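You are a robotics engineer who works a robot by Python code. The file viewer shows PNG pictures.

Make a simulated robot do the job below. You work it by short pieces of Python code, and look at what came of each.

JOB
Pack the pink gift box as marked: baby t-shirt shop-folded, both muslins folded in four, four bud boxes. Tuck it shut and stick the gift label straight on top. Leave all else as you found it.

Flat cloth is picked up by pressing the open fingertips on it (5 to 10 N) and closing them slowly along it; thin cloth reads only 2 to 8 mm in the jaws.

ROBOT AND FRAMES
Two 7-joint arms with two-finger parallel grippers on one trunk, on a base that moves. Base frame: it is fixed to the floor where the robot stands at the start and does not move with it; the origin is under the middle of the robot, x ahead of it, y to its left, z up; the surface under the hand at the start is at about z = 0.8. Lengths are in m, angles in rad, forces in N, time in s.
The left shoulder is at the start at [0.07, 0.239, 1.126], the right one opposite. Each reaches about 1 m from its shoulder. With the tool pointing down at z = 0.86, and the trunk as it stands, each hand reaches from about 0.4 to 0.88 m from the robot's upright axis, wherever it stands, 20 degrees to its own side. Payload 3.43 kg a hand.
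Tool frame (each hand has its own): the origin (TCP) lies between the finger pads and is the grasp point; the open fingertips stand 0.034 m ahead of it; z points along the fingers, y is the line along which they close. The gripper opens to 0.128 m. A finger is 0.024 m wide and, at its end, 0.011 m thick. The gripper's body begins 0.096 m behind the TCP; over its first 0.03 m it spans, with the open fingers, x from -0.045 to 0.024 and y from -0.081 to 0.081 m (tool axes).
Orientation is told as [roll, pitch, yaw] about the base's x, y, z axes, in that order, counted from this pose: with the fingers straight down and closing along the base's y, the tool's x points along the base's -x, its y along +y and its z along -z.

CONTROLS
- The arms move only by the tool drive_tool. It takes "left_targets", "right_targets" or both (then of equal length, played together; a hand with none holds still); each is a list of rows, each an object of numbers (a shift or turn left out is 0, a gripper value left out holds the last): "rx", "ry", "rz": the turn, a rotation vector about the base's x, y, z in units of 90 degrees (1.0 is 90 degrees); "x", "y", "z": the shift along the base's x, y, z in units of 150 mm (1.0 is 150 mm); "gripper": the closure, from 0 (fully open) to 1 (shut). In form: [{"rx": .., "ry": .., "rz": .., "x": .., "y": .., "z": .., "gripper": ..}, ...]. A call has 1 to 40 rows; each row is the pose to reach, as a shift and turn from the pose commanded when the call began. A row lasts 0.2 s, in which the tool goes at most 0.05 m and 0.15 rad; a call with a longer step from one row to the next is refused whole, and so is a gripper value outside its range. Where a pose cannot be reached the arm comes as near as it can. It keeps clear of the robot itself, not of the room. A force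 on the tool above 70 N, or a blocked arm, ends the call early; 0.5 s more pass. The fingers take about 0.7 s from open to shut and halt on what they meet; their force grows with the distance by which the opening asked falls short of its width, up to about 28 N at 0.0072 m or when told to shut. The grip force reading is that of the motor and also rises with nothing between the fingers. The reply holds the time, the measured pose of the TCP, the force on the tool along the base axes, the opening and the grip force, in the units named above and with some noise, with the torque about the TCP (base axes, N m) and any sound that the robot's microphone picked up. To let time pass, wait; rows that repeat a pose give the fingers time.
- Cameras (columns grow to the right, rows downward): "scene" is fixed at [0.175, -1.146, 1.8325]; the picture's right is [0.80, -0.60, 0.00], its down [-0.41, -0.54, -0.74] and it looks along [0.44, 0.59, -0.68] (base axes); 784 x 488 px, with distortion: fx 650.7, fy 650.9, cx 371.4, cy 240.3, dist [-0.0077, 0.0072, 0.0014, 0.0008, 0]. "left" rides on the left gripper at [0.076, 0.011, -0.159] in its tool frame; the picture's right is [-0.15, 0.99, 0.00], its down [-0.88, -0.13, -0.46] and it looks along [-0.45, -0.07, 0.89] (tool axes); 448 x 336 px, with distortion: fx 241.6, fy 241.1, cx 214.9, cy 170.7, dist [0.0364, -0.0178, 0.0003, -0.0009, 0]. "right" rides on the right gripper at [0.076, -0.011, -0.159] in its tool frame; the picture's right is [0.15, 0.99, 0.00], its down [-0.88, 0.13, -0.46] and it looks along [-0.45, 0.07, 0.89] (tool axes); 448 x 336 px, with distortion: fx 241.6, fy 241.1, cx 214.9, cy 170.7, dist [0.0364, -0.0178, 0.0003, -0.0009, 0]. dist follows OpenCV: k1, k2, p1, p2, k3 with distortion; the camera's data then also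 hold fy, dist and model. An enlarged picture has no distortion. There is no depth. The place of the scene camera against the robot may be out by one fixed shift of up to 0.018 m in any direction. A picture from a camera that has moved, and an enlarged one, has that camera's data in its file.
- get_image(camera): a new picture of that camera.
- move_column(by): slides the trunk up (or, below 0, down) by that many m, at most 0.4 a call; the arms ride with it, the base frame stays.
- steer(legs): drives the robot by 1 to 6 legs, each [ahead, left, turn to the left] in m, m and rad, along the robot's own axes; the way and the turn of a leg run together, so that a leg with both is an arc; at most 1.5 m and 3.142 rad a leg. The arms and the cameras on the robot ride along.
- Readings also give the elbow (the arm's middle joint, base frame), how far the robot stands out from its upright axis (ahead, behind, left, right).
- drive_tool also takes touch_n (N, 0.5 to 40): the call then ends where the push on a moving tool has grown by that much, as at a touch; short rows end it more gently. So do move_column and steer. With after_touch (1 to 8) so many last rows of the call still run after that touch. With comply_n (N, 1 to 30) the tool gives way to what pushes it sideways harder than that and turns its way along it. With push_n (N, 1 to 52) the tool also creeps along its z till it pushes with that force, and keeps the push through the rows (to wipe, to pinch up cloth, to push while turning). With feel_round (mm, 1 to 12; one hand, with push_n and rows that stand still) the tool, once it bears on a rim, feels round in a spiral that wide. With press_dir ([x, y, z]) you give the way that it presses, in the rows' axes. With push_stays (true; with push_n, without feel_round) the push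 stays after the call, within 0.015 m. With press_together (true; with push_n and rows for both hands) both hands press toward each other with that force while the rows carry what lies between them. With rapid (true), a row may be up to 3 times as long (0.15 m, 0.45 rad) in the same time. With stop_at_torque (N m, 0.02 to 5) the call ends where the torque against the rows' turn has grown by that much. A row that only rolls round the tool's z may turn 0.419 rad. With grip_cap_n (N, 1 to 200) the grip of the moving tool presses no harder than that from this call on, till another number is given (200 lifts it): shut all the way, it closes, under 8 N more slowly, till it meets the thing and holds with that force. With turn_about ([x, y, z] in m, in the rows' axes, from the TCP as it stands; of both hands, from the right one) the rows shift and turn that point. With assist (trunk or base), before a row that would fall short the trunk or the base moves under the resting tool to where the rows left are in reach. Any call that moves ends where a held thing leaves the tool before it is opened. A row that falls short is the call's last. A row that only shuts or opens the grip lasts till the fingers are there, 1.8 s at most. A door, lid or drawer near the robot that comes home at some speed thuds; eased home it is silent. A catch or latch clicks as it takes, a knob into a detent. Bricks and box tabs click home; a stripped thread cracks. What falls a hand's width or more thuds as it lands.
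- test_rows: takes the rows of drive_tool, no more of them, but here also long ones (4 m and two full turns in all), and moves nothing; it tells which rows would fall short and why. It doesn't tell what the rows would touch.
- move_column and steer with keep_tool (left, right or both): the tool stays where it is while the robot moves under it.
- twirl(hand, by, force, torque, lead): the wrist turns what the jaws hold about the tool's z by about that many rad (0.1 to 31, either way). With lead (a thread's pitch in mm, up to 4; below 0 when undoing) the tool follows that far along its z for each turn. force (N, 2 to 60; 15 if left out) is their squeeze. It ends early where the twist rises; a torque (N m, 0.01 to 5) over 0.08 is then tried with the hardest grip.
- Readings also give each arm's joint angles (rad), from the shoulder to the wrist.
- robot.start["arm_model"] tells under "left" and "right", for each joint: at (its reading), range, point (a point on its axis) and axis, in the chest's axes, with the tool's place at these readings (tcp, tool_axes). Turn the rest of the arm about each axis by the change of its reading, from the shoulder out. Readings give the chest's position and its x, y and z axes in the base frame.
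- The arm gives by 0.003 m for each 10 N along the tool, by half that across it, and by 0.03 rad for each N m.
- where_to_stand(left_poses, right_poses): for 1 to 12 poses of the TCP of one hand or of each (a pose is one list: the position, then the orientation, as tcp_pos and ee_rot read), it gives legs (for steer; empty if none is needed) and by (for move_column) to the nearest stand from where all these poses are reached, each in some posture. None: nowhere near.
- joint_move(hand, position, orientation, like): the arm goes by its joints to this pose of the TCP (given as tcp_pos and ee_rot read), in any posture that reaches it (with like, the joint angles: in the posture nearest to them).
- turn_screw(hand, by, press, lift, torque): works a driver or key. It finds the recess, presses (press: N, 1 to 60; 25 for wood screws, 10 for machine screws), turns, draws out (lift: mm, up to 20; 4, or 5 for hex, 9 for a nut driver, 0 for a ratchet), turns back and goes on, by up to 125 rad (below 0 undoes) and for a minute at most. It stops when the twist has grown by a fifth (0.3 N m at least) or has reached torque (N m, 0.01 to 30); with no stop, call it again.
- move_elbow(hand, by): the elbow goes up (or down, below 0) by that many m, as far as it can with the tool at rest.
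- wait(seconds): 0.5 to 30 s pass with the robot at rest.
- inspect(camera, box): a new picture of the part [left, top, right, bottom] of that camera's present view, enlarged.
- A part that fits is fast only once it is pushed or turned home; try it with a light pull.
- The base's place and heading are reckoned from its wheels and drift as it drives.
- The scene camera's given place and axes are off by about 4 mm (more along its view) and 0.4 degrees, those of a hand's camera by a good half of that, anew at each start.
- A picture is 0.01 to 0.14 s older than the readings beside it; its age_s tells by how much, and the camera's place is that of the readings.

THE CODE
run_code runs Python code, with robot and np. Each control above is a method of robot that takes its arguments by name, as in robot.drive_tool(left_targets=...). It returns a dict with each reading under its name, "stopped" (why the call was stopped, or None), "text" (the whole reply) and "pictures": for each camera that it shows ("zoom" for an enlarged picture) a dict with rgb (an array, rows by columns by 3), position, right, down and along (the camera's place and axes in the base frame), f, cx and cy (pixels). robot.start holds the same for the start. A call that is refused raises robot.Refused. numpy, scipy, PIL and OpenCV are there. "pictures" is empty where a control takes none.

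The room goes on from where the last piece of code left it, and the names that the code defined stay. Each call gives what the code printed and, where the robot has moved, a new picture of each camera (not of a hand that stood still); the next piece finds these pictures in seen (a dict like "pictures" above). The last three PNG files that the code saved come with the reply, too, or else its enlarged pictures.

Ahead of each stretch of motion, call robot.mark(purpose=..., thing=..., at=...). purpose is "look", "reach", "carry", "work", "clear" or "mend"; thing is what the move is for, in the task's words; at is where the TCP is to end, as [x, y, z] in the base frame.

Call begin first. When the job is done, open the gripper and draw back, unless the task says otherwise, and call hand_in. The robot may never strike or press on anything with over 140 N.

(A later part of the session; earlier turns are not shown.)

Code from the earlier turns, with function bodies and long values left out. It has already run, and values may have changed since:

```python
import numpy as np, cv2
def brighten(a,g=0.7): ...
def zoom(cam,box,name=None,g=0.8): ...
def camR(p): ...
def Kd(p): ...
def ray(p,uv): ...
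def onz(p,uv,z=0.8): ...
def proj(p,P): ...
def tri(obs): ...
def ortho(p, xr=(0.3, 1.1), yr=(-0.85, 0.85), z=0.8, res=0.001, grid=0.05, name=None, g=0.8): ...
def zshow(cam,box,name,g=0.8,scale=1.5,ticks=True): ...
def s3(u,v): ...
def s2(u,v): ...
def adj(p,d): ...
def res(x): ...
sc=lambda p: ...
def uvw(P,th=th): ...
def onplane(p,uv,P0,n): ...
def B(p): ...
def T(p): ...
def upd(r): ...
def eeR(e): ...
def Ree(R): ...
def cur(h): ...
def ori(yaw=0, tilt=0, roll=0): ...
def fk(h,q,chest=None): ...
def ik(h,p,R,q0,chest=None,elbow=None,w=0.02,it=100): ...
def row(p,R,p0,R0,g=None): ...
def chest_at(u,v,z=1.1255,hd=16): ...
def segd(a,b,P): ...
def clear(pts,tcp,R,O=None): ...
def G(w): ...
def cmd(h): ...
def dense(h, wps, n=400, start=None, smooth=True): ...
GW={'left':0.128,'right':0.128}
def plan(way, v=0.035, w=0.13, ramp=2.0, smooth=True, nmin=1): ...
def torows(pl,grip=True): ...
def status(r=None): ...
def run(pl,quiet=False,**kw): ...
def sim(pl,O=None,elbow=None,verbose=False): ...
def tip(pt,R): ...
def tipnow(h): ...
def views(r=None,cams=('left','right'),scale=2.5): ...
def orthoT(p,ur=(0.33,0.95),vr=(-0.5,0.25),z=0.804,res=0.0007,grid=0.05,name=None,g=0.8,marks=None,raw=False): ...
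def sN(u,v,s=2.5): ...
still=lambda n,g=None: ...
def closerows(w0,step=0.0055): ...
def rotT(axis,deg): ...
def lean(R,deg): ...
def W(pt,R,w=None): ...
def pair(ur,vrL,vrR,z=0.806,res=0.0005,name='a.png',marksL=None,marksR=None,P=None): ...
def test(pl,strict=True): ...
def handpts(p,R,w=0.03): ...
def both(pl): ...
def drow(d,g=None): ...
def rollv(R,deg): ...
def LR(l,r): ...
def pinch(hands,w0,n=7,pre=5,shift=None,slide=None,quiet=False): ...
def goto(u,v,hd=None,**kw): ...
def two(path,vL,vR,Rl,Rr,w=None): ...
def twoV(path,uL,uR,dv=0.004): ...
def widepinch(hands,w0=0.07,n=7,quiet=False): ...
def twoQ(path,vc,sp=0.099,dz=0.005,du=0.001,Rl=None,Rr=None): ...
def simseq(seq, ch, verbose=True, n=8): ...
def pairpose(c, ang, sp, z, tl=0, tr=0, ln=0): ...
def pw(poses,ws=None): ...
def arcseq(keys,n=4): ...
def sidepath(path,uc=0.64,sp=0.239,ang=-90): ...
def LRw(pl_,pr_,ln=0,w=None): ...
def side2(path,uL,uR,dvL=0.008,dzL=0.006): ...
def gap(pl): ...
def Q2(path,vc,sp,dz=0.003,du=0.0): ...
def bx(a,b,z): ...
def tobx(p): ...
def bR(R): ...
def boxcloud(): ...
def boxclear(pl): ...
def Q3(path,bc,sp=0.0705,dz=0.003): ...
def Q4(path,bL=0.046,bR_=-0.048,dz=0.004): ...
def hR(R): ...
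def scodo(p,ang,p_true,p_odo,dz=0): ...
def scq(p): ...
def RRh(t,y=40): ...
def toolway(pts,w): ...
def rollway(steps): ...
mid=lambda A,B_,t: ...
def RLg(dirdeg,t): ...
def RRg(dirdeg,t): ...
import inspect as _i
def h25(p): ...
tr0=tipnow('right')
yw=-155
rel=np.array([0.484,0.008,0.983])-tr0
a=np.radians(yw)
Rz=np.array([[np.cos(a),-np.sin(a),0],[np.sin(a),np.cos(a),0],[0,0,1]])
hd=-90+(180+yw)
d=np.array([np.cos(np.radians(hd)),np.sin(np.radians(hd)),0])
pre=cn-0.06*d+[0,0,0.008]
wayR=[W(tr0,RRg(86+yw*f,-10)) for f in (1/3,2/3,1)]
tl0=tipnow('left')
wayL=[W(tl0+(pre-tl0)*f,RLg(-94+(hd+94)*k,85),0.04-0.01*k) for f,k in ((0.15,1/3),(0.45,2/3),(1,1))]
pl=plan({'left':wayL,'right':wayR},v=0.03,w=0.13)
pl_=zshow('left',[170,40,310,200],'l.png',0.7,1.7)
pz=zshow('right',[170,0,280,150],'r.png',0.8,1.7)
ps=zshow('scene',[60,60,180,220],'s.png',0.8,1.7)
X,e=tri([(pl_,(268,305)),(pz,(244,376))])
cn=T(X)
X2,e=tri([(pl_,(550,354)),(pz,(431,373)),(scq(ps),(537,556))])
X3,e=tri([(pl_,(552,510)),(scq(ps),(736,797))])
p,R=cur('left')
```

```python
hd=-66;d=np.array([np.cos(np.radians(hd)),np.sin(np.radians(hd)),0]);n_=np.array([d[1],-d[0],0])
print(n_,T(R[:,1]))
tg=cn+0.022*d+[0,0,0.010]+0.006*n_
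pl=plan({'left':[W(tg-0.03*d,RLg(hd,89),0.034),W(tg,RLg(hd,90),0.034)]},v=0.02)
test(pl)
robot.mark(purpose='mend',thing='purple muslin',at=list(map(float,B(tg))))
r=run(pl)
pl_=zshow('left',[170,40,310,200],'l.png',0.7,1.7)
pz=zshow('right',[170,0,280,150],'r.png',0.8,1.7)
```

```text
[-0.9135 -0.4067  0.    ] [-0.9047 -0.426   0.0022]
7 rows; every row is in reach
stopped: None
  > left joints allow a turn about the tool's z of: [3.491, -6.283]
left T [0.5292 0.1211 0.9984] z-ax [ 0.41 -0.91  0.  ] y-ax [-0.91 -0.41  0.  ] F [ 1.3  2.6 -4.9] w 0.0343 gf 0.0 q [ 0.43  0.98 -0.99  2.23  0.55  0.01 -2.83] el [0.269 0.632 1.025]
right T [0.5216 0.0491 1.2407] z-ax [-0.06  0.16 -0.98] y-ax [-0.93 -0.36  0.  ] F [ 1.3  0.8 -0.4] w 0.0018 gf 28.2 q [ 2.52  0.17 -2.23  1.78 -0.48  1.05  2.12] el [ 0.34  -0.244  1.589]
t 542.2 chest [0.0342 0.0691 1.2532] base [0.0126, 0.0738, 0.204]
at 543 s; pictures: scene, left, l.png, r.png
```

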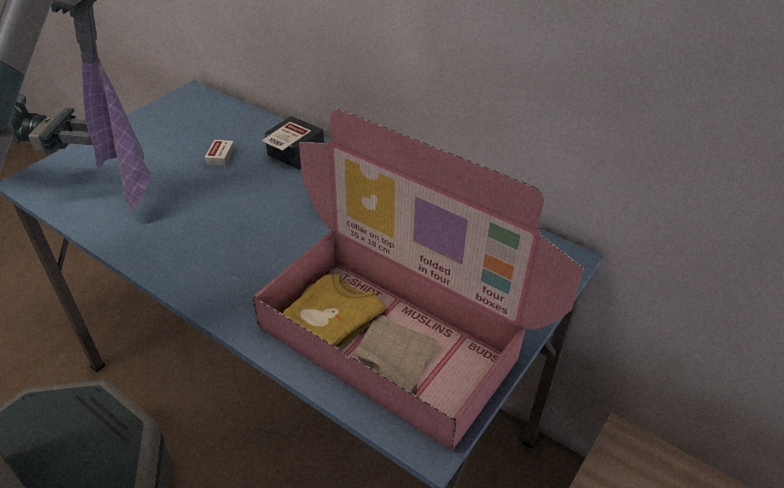

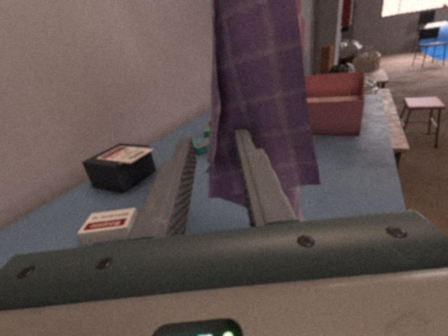

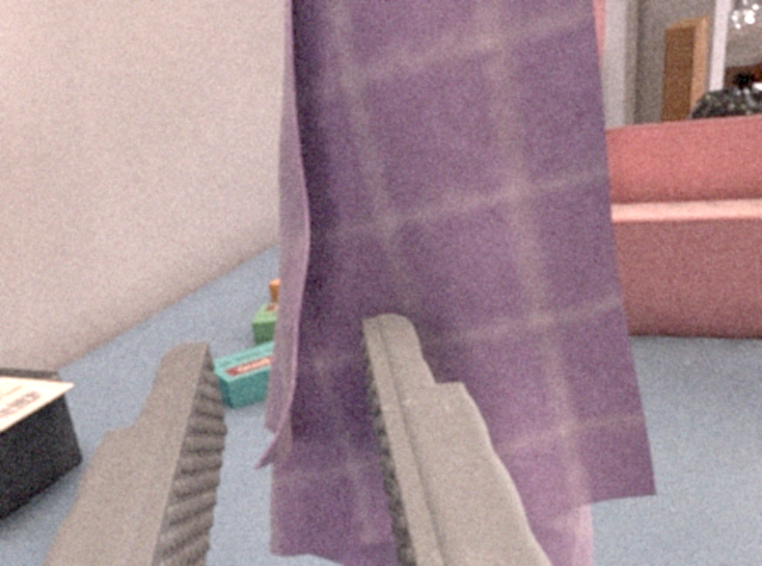

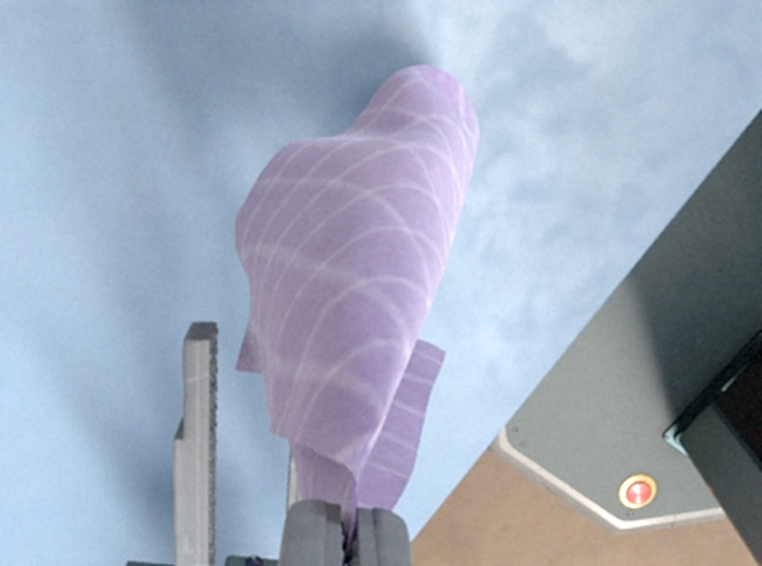

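```python
X,e=tri([(pl_,(256,466)),(pz,(236,369))]);p,R=cur('left');c=R.T@(X-p);print(c,e)
assert -0.016<c[0]<-0.002 and 0.005<c[2]<0.022
r=upd(robot.drive_tool(left_targets=[drow([0,0,0],G(0.018)),drow([0,0,0],1.0)]));GW['left']=0
status(r)
pl_=zshow('left',[170,40,310,200],'l.png',0.7,1.7)
pz=zshow('right',[170,0,280,150],'r.png',0.8,1.7)
```

```text
[-0.0115 -0.0107  0.0144] [array([-1.6,  0.2]), array([ 0.8, -0. ])]
stopped: None
  > left joints allow a turn about the tool's z of: [3.491, -6.283]
left T [0.5289 0.1213 0.9985] z-ax [ 0.41 -0.91  0.  ] y-ax [-0.91 -0.41  0.  ] F [ 1.3  2.6 -4.6] w 0.0018 gf 28.7 q [ 0.43  0.98 -0.99  2.23  0.55  0.01 -2.83] el [0.269 0.632 1.024]
right T [0.5215 0.0493 1.2407] z-ax [-0.06  0.16 -0.98] y-ax [-0.93 -0.36  0.  ] F [ 1.3  0.7 -0.5] w 0.0018 gf 27.8 q [ 2.52  0.17 -2.23  1.78 -0.48  1.05  2.12] el [ 0.34  -0.244  1.589]
t 544.2 chest [0.034  0.0692 1.2532] base [0.0126, 0.0738, 0.204]
at 545 s; pictures: scene, left, l.png, r.png
```

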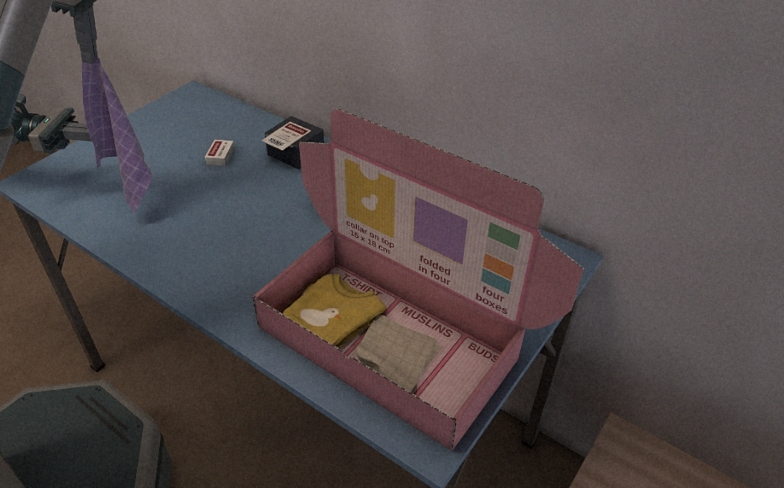

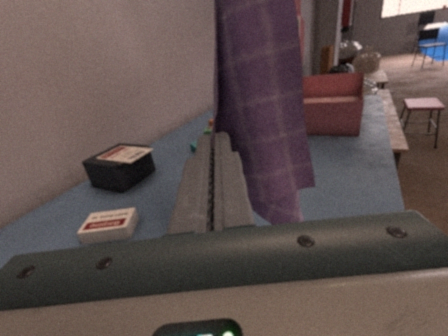

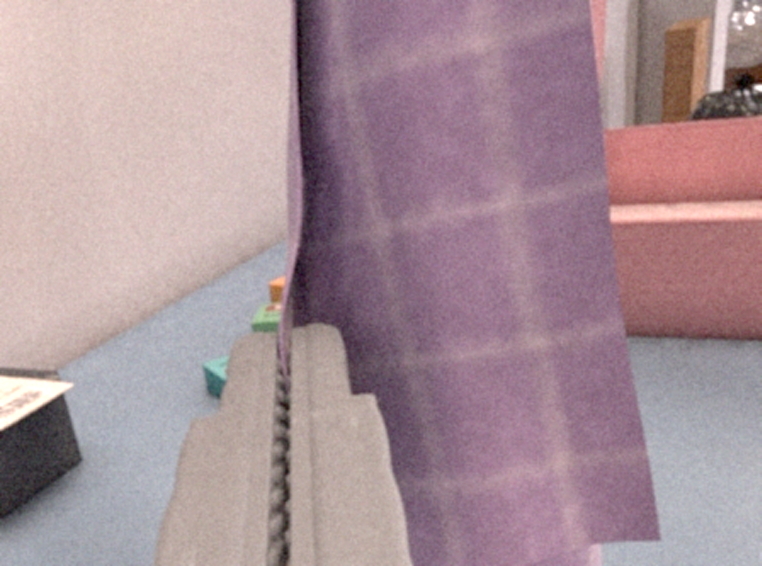

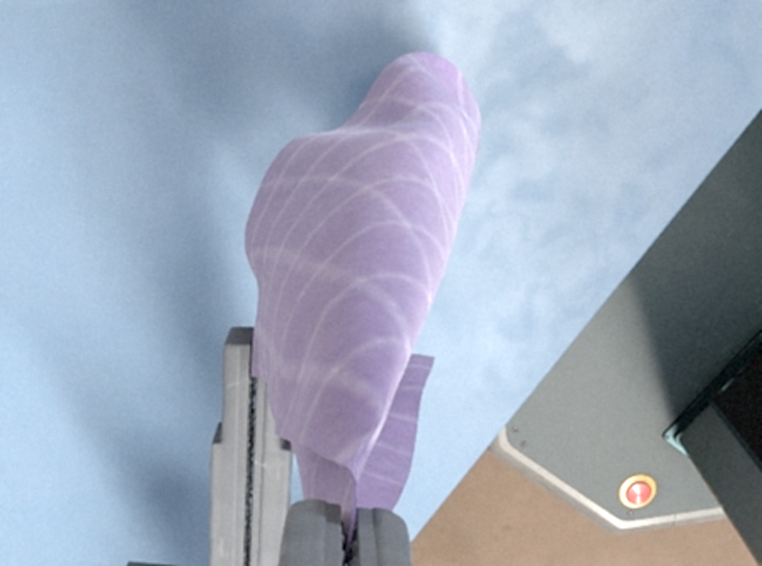

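```python
tl0=tipnow('left');tr0=tipnow('right');print(tl0,tr0,np.linalg.norm(tl0-tr0))
trF=np.array([0.50,-0.05,1.13])
wl=[];wr=[]
for f in np.linspace(0,1,9)[1:]:
    rp=tr0+(trF-tr0)*f
    el=np.radians(12+(90-12)*f);az=np.radians(57+(90-57)*min(1,f*2))
    L=0.208+0.012*f
    lp=rp+L*np.array([np.sin(el)*np.cos(az),np.sin(el)*np.sin(az),-np.cos(el)])
    wl.append(W(lp,RLg(-66-24*min(1,f*2),90-85*f),0));wr.append(W(rp,RRg(-69+159*min(1,f*1.15),-10+30*f),0))
    print(np.round(lp,3),np.round(rp,3))
pl=plan({'left':wl,'right':wr},v=0.03,w=0.13)
test(pl);print(gap(pl));assert gap(pl)>0.02
robot.mark(purpose='mend',thing='purple muslin',at=list(map(float,B(lp))))
r=run(pl)
r=upd(robot.wait(seconds=0.8))
ps=zshow('scene',[20,20,220,220],'s.png',0.8,1.7)
P=views()
```

```text
[0.5428 0.0903 0.9986] [0.5193 0.0548 1.2072] 0.2129684734540803
[0.549 0.112 1.003] [0.517 0.042 1.198]
[0.546 0.134 1.008] [0.514 0.029 1.188]
[0.532 0.154 1.018] [0.512 0.015 1.178]
[0.51  0.169 1.034] [0.51  0.002 1.169]
[0.507 0.177 1.054] [ 0.507 -0.011  1.159]
[0.505 0.181 1.077] [ 0.505 -0.024  1.149]
[0.502 0.178 1.103] [ 0.502 -0.037  1.14 ]
[0.5  0.17 1.13] [ 0.5  -0.05  1.13]
26 rows; every row is in reach
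0.10604673075449604
stopped: None
  > left joints allow a turn about the tool's z of: [2.967, -3.491]
  > right joints allow a turn about the tool's z of: [3.84, -2.793]
left T [0.5    0.1722 1.164 ] z-ax [ 0.01 -0.1  -1.  ] y-ax [-1. -0. -0.] F [ 0.2  0.2 -1.2] w 0.0018 gf 28.0 q [ 2.46  0.56 -2.25  2.19 -0.97  1.02 -0.27] el [0.386 0.487 1.533]
right T [ 0.4999 -0.0622  1.1628] z-ax [-0.    0.35 -0.94] y-ax [ 1. -0. -0.] F [ 1.2  1.3 -0.6] w 0.0018 gf 27.7 q [ 2.04  0.72 -1.78  2.13 -1.1   1.14 -0.32] el [ 0.369 -0.457  1.404]
t 551.4 chest [0.0346 0.0674 1.2532] base [0.0126, 0.0738, 0.204]
at 552 s; pictures: scene, right, left, s.png, left.png, right.png
```

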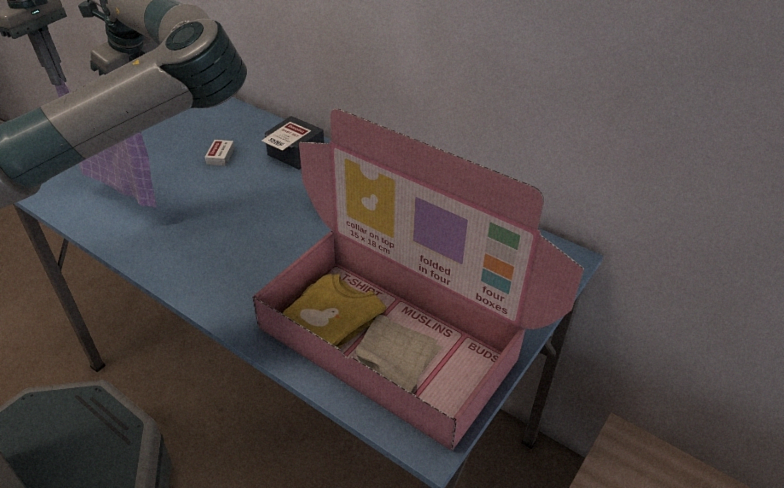

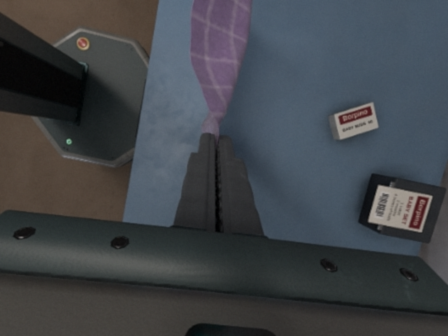

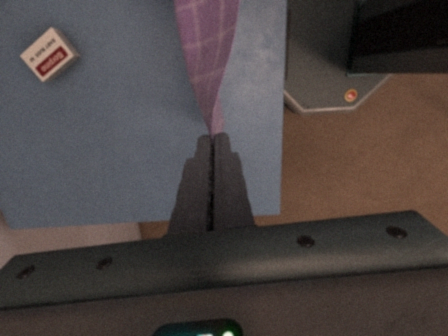

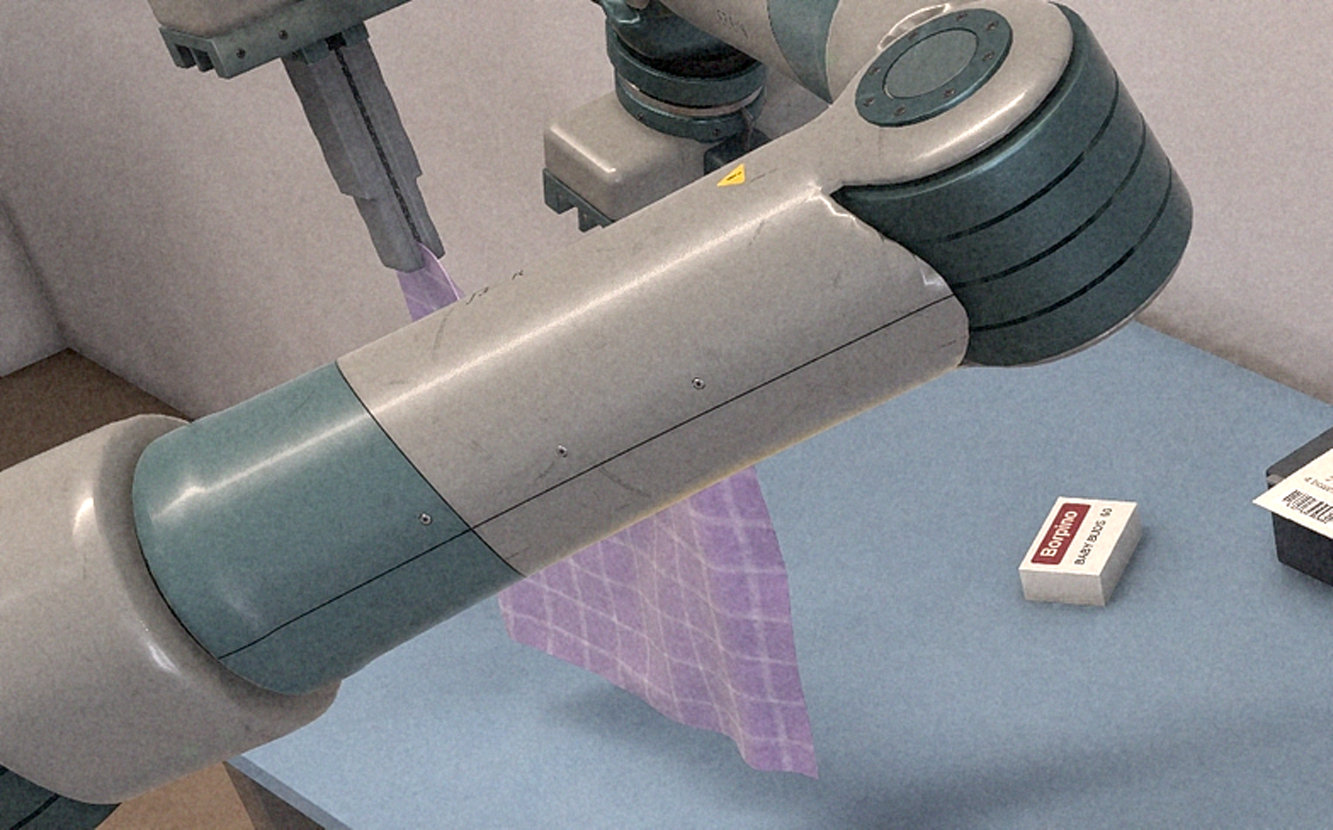

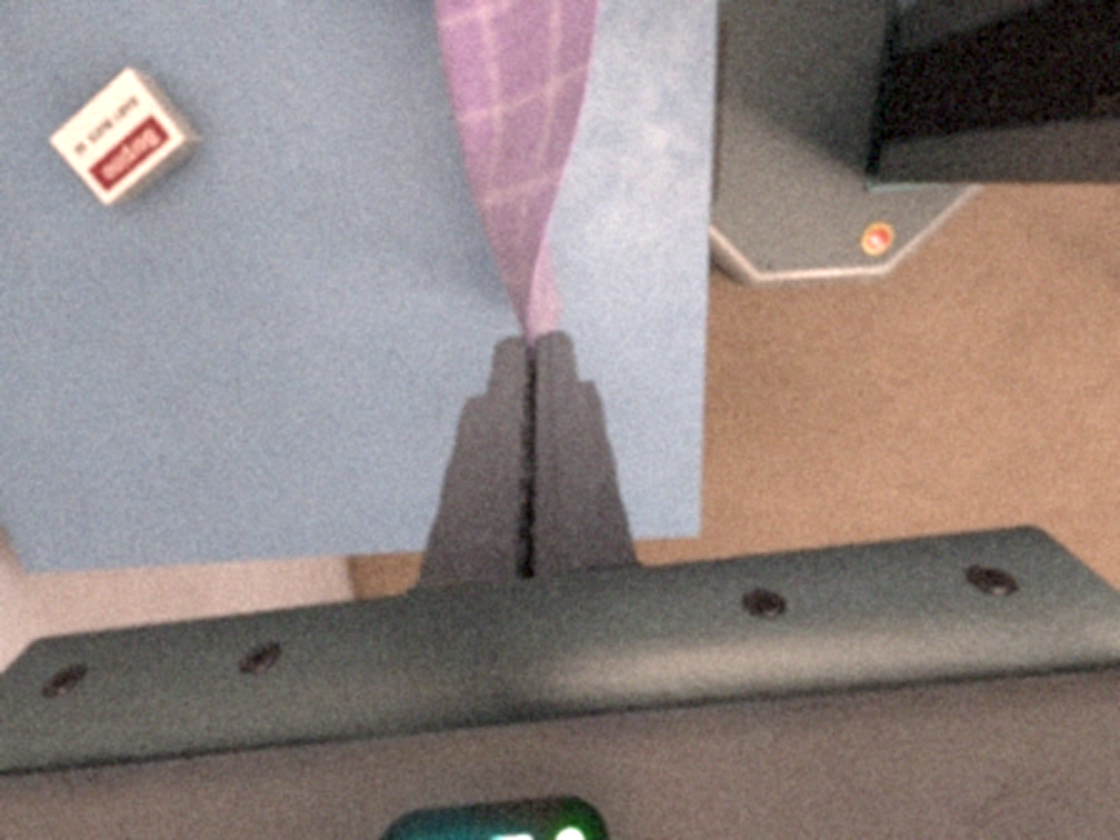

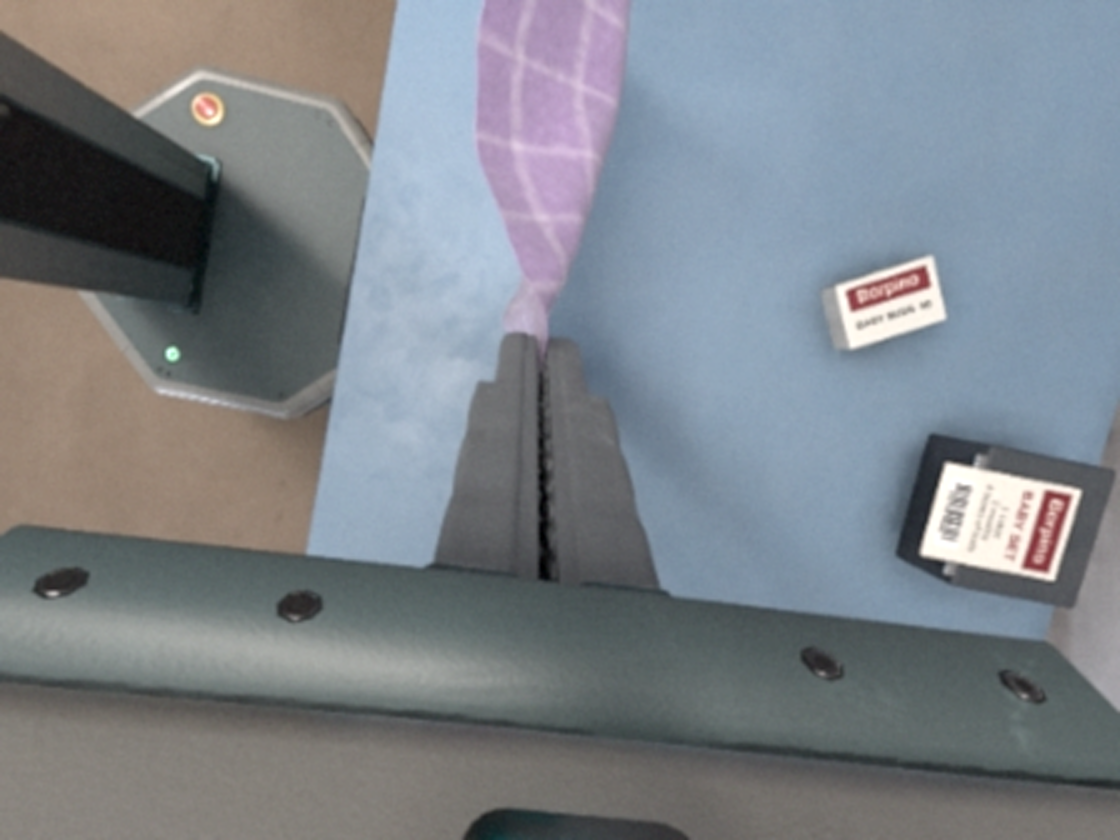

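```python
pl_=zshow('left',[160,0,280,150],'l.png',0.7,1.7)
pz=zshow('right',[185,70,255,150],'r.png',0.8,1.7)
q=scq(ps)
for px in [(818,778),(512,640),(742,765)]:
    v=ray(q,px)[0];o=np.array(q['position']);
    for u0 in (0.49,0.51):
        t=(u0-T(o)[0])/T(v)[0];print(px,u0,T(o+t*v))
```

```text
(818, 778) 0.49 [ 0.49   -0.071   0.8855]
(818, 778) 0.51 [ 0.51   -0.0417  0.8584]
(512, 640) 0.49 [0.49   0.1893 0.8767]
(512, 640) 0.51 [0.51   0.2261 0.8494]
(742, 765) 0.49 [ 0.49   -0.0034  0.865 ]
(742, 765) 0.51 [0.51   0.0279 0.8373]
at 552 s; pictures: l.png, r.png
```

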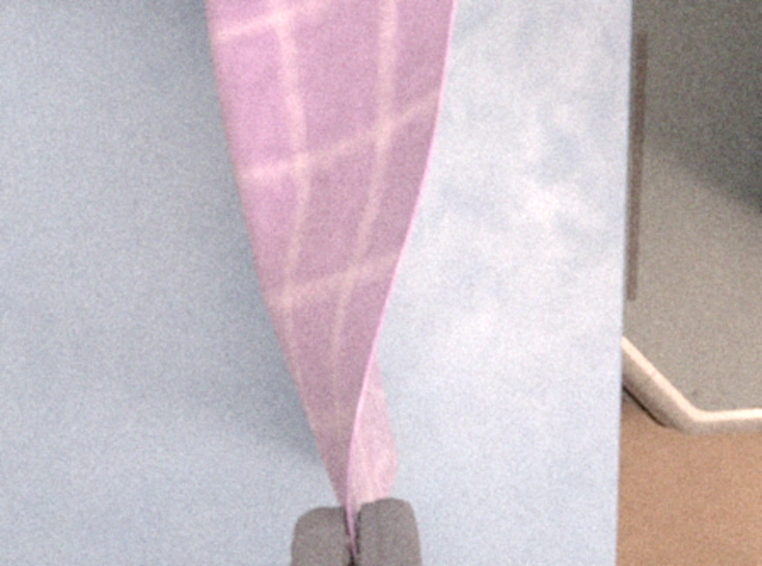

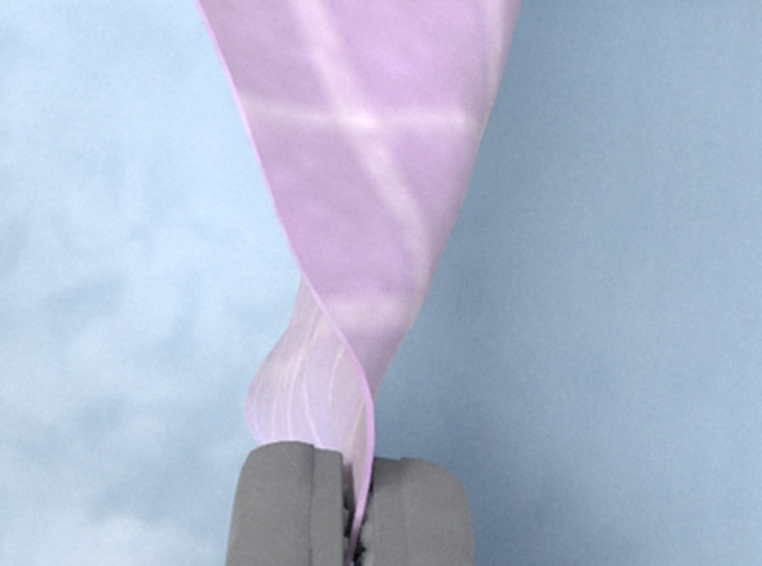

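```python
print(T(lean(ori(90,0),30)[:,2]))
ps_=arcseq([(0.50,0.06,0,0.22,1.13,5,20,0),(0.475,0.06,0,0.235,1.075,5,20,0)],2)[1:]
pl=plan(pw(ps_,[0,0]),v=0.015)
test(pl)
robot.mark(purpose='work',thing='purple muslin',at=list(map(float,B([0.475,0.177,1.11]))))
r=run(pl)
P=views(r)
```

```text
[ 0.5    0.    -0.866]
7 rows; every row is in reach
stopped: None
  > left joints allow a turn about the tool's z of: [2.967, -3.316]
  > right joints allow a turn about the tool's z of: [3.665, -2.793]
left T [0.4749 0.1797 1.109 ] z-ax [ 0.   -0.09 -1.  ] y-ax [-1.  0. -0.] F [ 0.1  0.3 -0.3] w 0.0018 gf 28.3 q [ 2.33  0.61 -2.21  2.32 -1.18  0.99 -0.09] el [0.414 0.502 1.492]
right T [ 0.4745 -0.0699  1.1073] z-ax [-0.    0.35 -0.94] y-ax [ 1. -0. -0.] F [ 0.9  0.8 -0.7] w 0.0018 gf 27.7 q [ 1.98  0.75 -1.84  2.25 -1.24  1.06 -0.24] el [ 0.369 -0.47   1.379]
t 554.1 chest [0.0346 0.0675 1.2534] base [0.0126, 0.0738, 0.204]
at 554 s; pictures: scene, right, left
```

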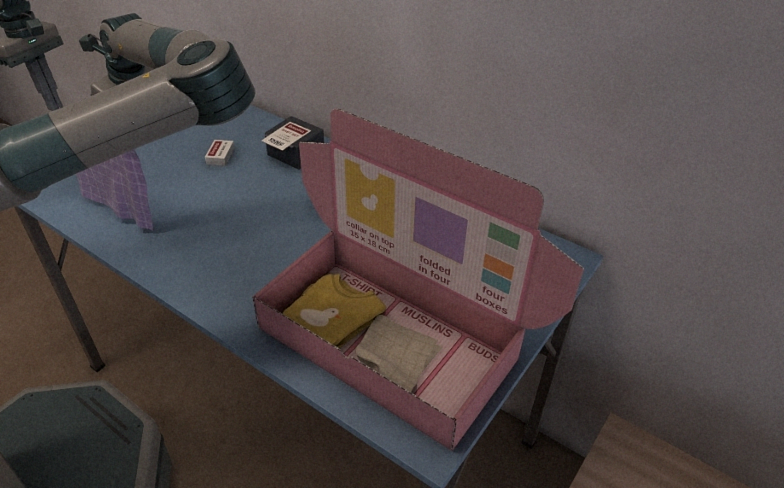

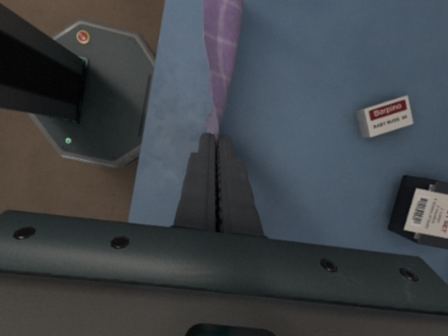

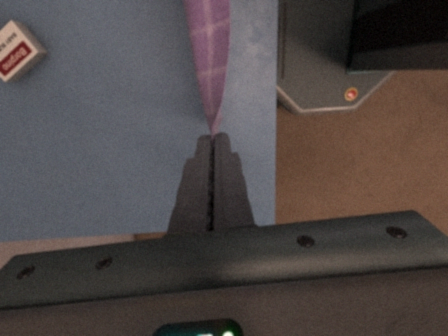

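```python
ps=zshow('scene',[50,130,200,250],'s.png',0.8,1.7)
P=views()
```

```text
at 554 s; pictures: s.png, left.png, right.png
```

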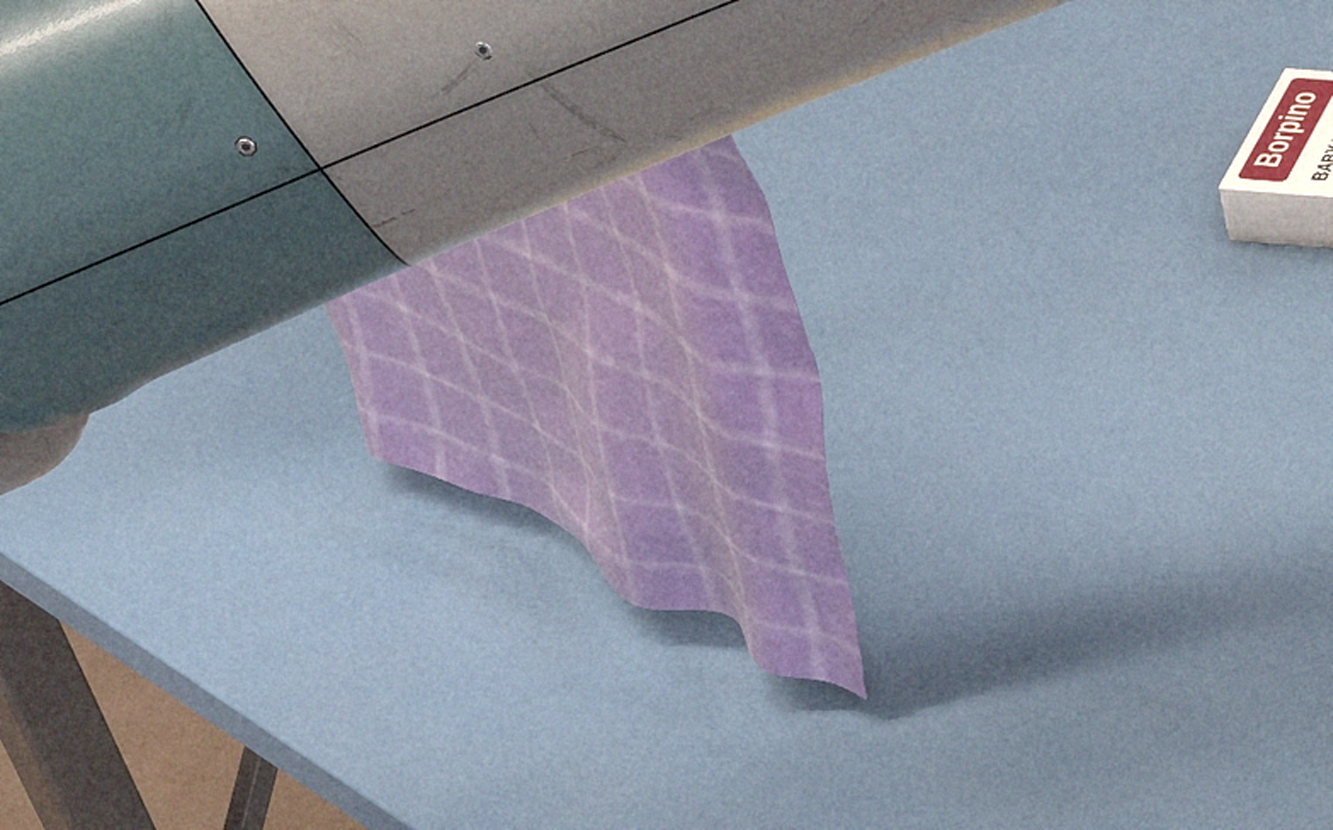

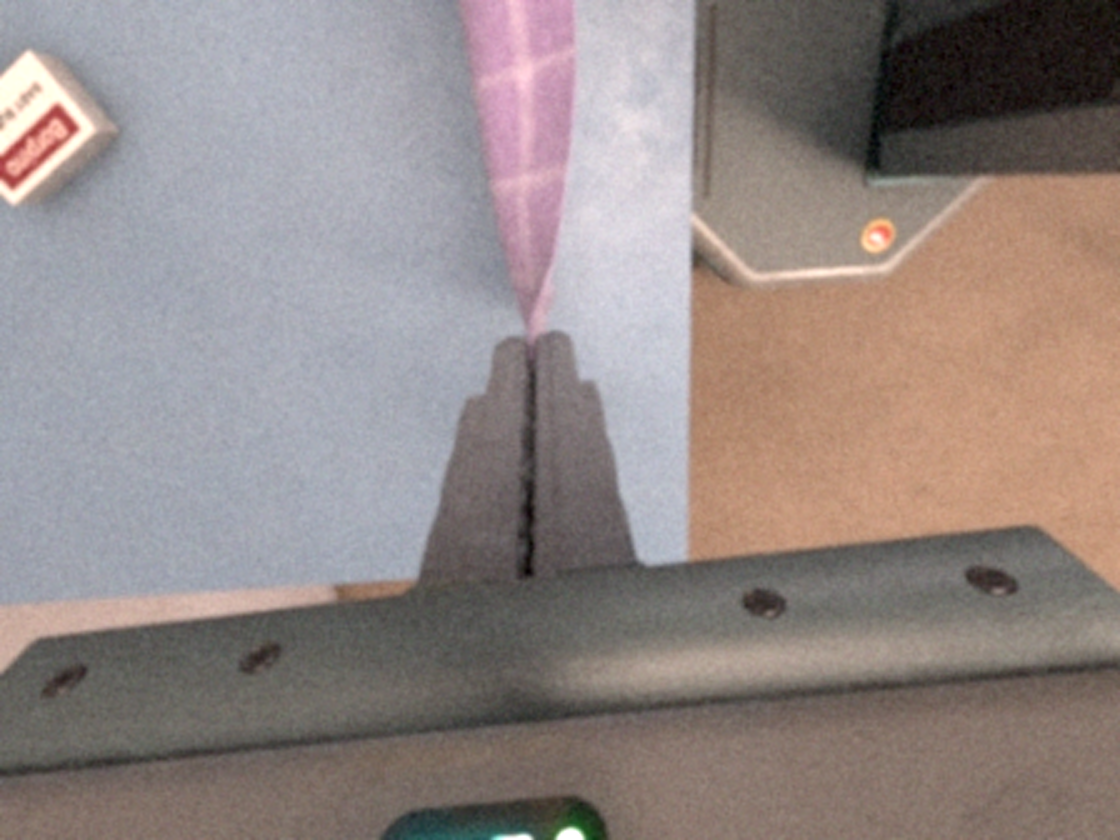

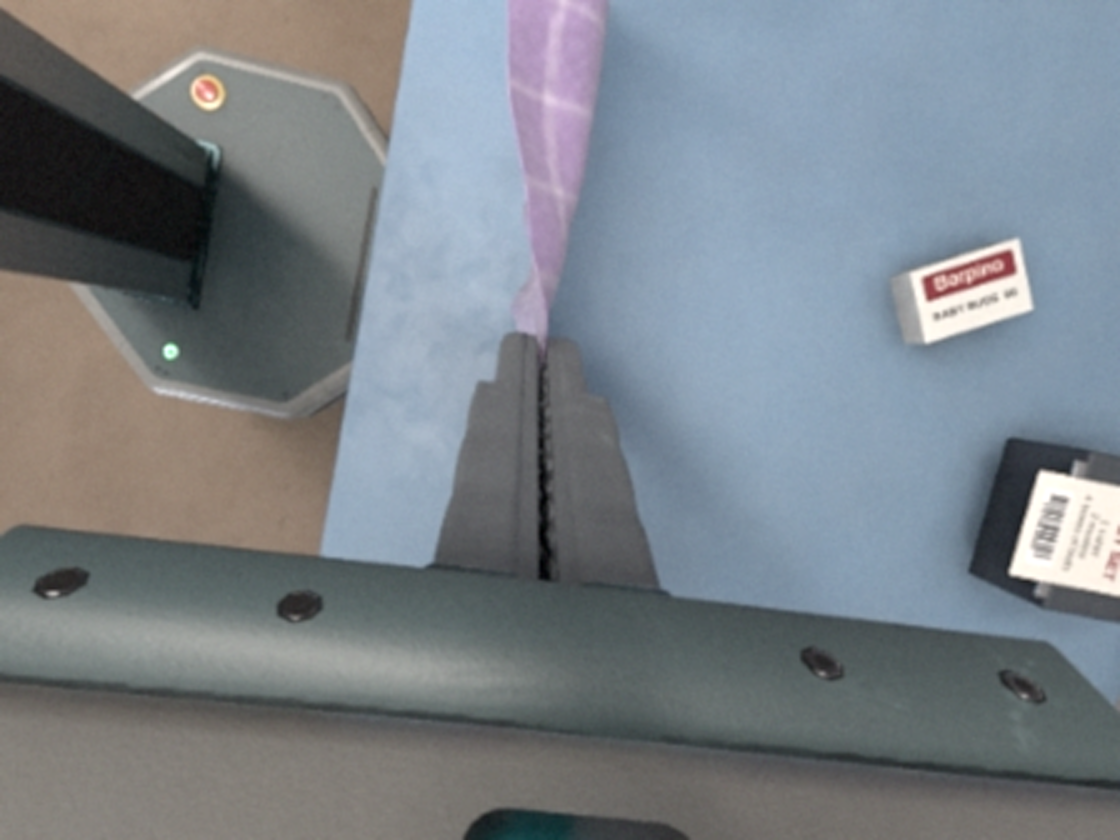

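```python
keys=[(0.475,0.06,0,0.235,1.075,5,20,0),(0.495,0.06,0,0.243,1.064,5,20,0),(0.535,0.06,0,0.244,1.04,5,20,-4),(0.59,0.06,0,0.244,0.995,5,20,-6),(0.64,0.06,0,0.244,0.95,5,20,-4),(0.675,0.06,0,0.244,0.915,5,20,0)]
ps_=arcseq(keys,2)[1:]
pl=plan(pw(ps_,[0]*len(ps_)),v=0.018)
test(pl);print(gap(pl))
robot.mark(purpose='work',thing='purple muslin',at=list(map(float,B([0.675,0.182,0.95]))))
r=run(pl)
P=views(r)
ps=zshow('scene',[50,120,250,250],'s.png',0.8,1.7)
```

```text
17 rows; every row is in reach
0.12360687550375749
stopped: None
  > left joints allow a turn about the tool's z of: [2.443, -3.665]
  > right joints allow a turn about the tool's z of: [4.189, -2.269]
left T [0.6748 0.1844 0.9487] z-ax [ 0.   -0.09 -1.  ] y-ax [-1. -0. -0.] F [-0.2 -1.6 -0.2] w 0.0018 gf 28.7 q [ 1.83  0.53 -2.17  1.69 -1.34  1.01 -0.47] el [0.507 0.465 1.335]
right T [ 0.6742 -0.0737  0.9476] z-ax [-0.    0.34 -0.94] y-ax [ 1.  0. -0.] F [ 0.8  2.2 -0.7] w 0.0018 gf 28.0 q [ 1.64  0.52 -1.9   1.56 -1.26  1.01 -0.74] el [ 0.451 -0.394  1.268]
t 558.4 chest [0.0359 0.0675 1.2524] base [0.0126, 0.0738, 0.204]
at 559 s; pictures: scene, right, left, s.png
```

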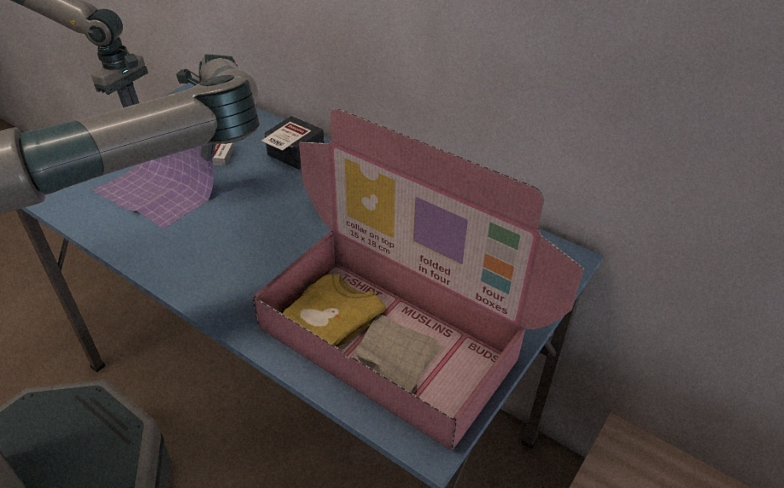

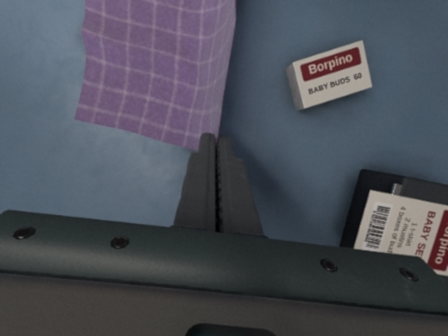

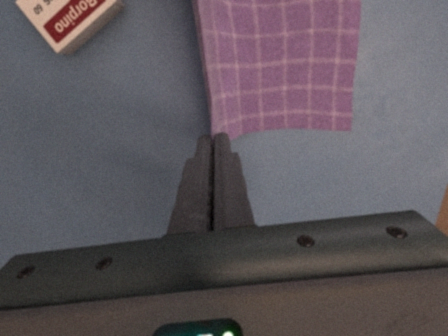

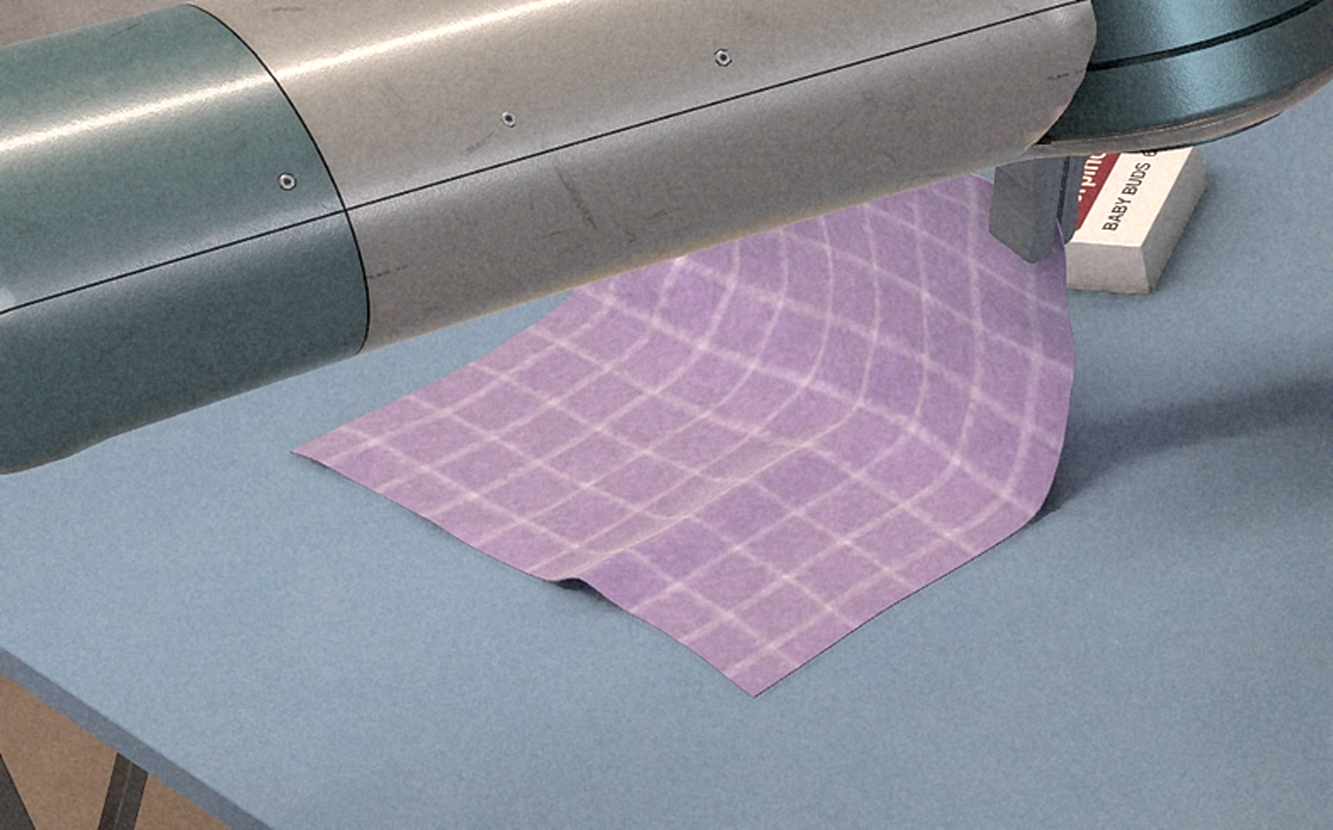

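```python
P=pair((0.46,0.72),(0.02,0.24),(-0.12,0.10),z=0.803,res=0.0004)
print(T(onz(P['left'],(351,130),0.803)),T(onz(P['right'],(75,120),0.803)))
q=scq(ps);print(T(onz(q,(292,451),0.803)),T(onz(q,(754,695),0.803)))
print(tipnow('left'),tipnow('right'))
```

```text
[0.5059 0.2147 0.803 ] [ 0.4998 -0.0557  0.803 ]
[0.509  0.2114 0.803 ] [ 0.503  -0.0566  0.803 ]
[0.6749 0.1812 0.9149] [ 0.6741 -0.0621  0.9157]
at 559 s; pictures: a.png
```

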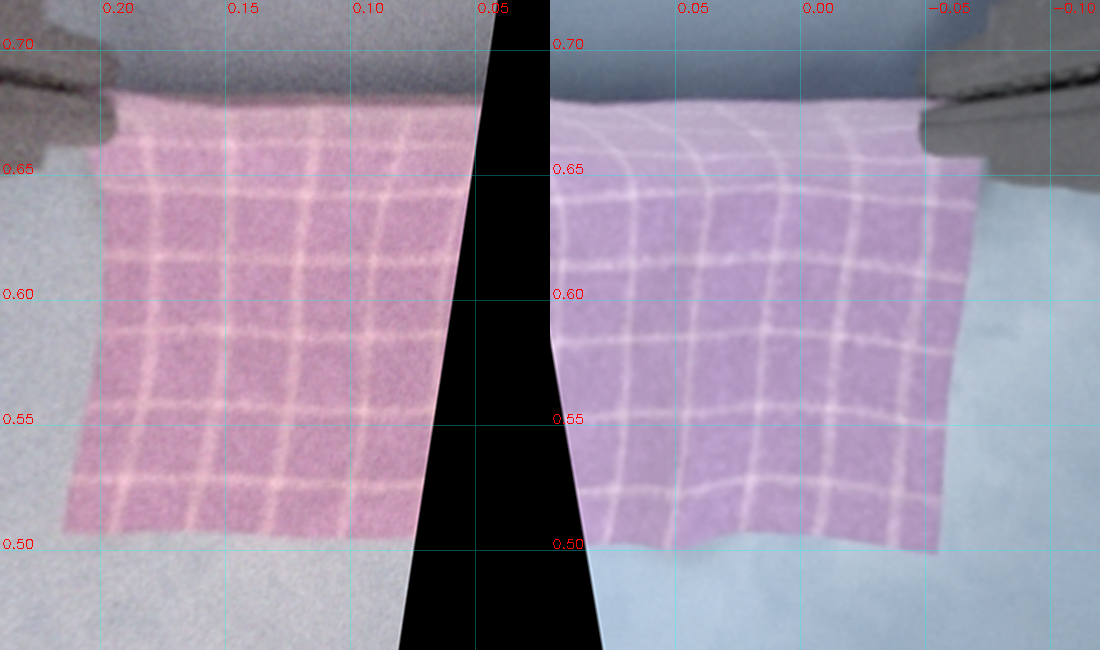

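```python
keys=[(0.675,0.06,0,0.244,0.915,5,20,0),(0.64,0.063,0,0.2425,0.915,5,20,12),(0.596,0.069,-0.4,0.2425,0.902,5,20,30),(0.558,0.074,-0.8,0.2425,0.874,5,20,43),(0.534,0.077,-1.2,0.2425,0.842,5,20,50)]
ps_=arcseq(keys,2)[1:]
pl=plan(pw(ps_,[0]*len(ps_)),v=0.016,w=0.09)
test(pl);print(gap(pl))
fin=pairpose((0.523,0.078),-1.2,0.2425,0.816,5,20,50)
for h in fin:
    w_=W(*fin[h]);hp=handpts(B(w_[0]),w_[1],0);print(h,np.sort(hp[:,2])[:5], hp.shape)
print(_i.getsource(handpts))
```

```text
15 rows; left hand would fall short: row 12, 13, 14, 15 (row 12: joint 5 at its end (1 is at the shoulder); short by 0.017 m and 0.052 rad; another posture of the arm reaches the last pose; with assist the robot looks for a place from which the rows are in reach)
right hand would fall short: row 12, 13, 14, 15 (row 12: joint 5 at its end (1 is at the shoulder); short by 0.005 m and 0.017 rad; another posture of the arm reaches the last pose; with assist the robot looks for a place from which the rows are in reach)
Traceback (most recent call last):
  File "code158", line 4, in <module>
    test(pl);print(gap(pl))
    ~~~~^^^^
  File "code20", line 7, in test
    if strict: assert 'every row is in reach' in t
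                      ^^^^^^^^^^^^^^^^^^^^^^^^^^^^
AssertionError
at 559 s; pictures: scene
```

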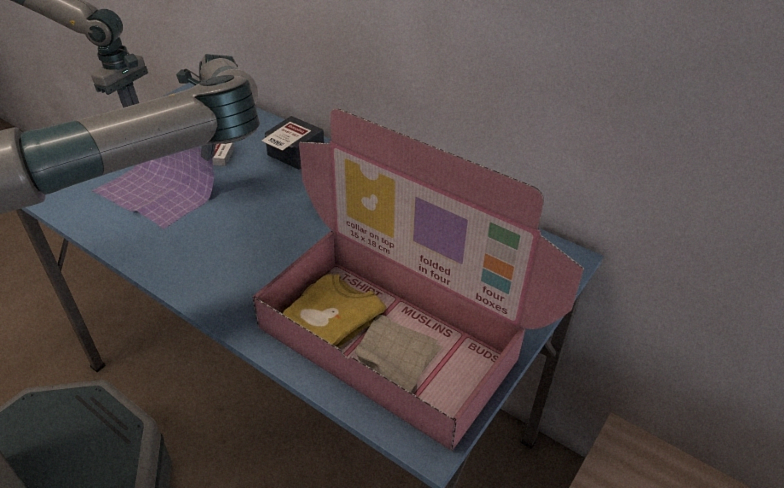

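```python
print([j['range'] for j in robot.start['arm_model']['left']['joints']] if 'joints' in robot.start['arm_model']['left'] else robot.start['arm_model']['left'].keys())
for L in (45,40,35):
    keys=[(0.675,0.06,0,0.244,0.915,5,20,0),(0.64,0.063,0,0.2425,0.915,5,20,12),(0.596,0.069,-0.4,0.2425,0.902,5,20,28),(0.558,0.074,-0.8,0.2425,0.874,5,20,L-4),(0.534,0.077,-1.2,0.2425,0.842,5,20,L),(0.523,0.078,-1.2,0.2425,0.816,5,20,L),(0.49,0.078,-1.2,0.2425,0.845,5,20,L)]
    ps_=arcseq(keys,2)[1:]
    pl=plan(pw(ps_,[0]*len(ps_)),v=0.016,w=0.09)
    print(L);test(pl,False)
```

```text
dict_keys(['at', 'range', 'point', 'axis', 'slides', 'tcp', 'tool_axes'])
45
19 rows; left hand would fall short: row 12, 13, 14, 15, 16, 17, 18, 19 (row 12: joint 5 at its end (1 is at the shoulder); short by 0.016 m and 0.035 rad; the last pose is in reach with the trunk moved by 0.05 m; with assist the robot looks for a place from which the rows are in reach)
right hand would fall short: row 13, 14, 15, 16, 17, 18, 19 (row 13: joint 5 at its end (1 is at the shoulder); short by 0.014 m and 0.017 rad; another posture of the arm reaches the last pose; with assist the robot looks for a place from which the rows are in reach)
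40
19 rows; left hand would fall short: row 13, 14, 15, 16, 17, 18, 19 (row 13: joint 5 at its end (1 is at the shoulder); short by 0.009 m and 0.017 rad; the last pose is in reach with the trunk moved by 0.05 m; with assist the robot looks for a place from which the rows are in reach)
right hand would fall short: row 15, 16, 17, 18, 19 (row 15: joint 5 at its end (1 is at the shoulder); short by 0.007 m and 0.0 rad; another posture of the arm reaches the last pose; with assist the robot looks for a place from which the rows are in reach)
35
19 rows; left hand would fall short: row 16, 18, 19 (row 16: joint 5 at its end (1 is at the shoulder); short by 0.006 m and 0.0 rad; the last pose is in reach with the trunk moved by 0.05 m; with assist the robot looks for a place from which the rows are in reach)
at 559 s; pictures: scene
```

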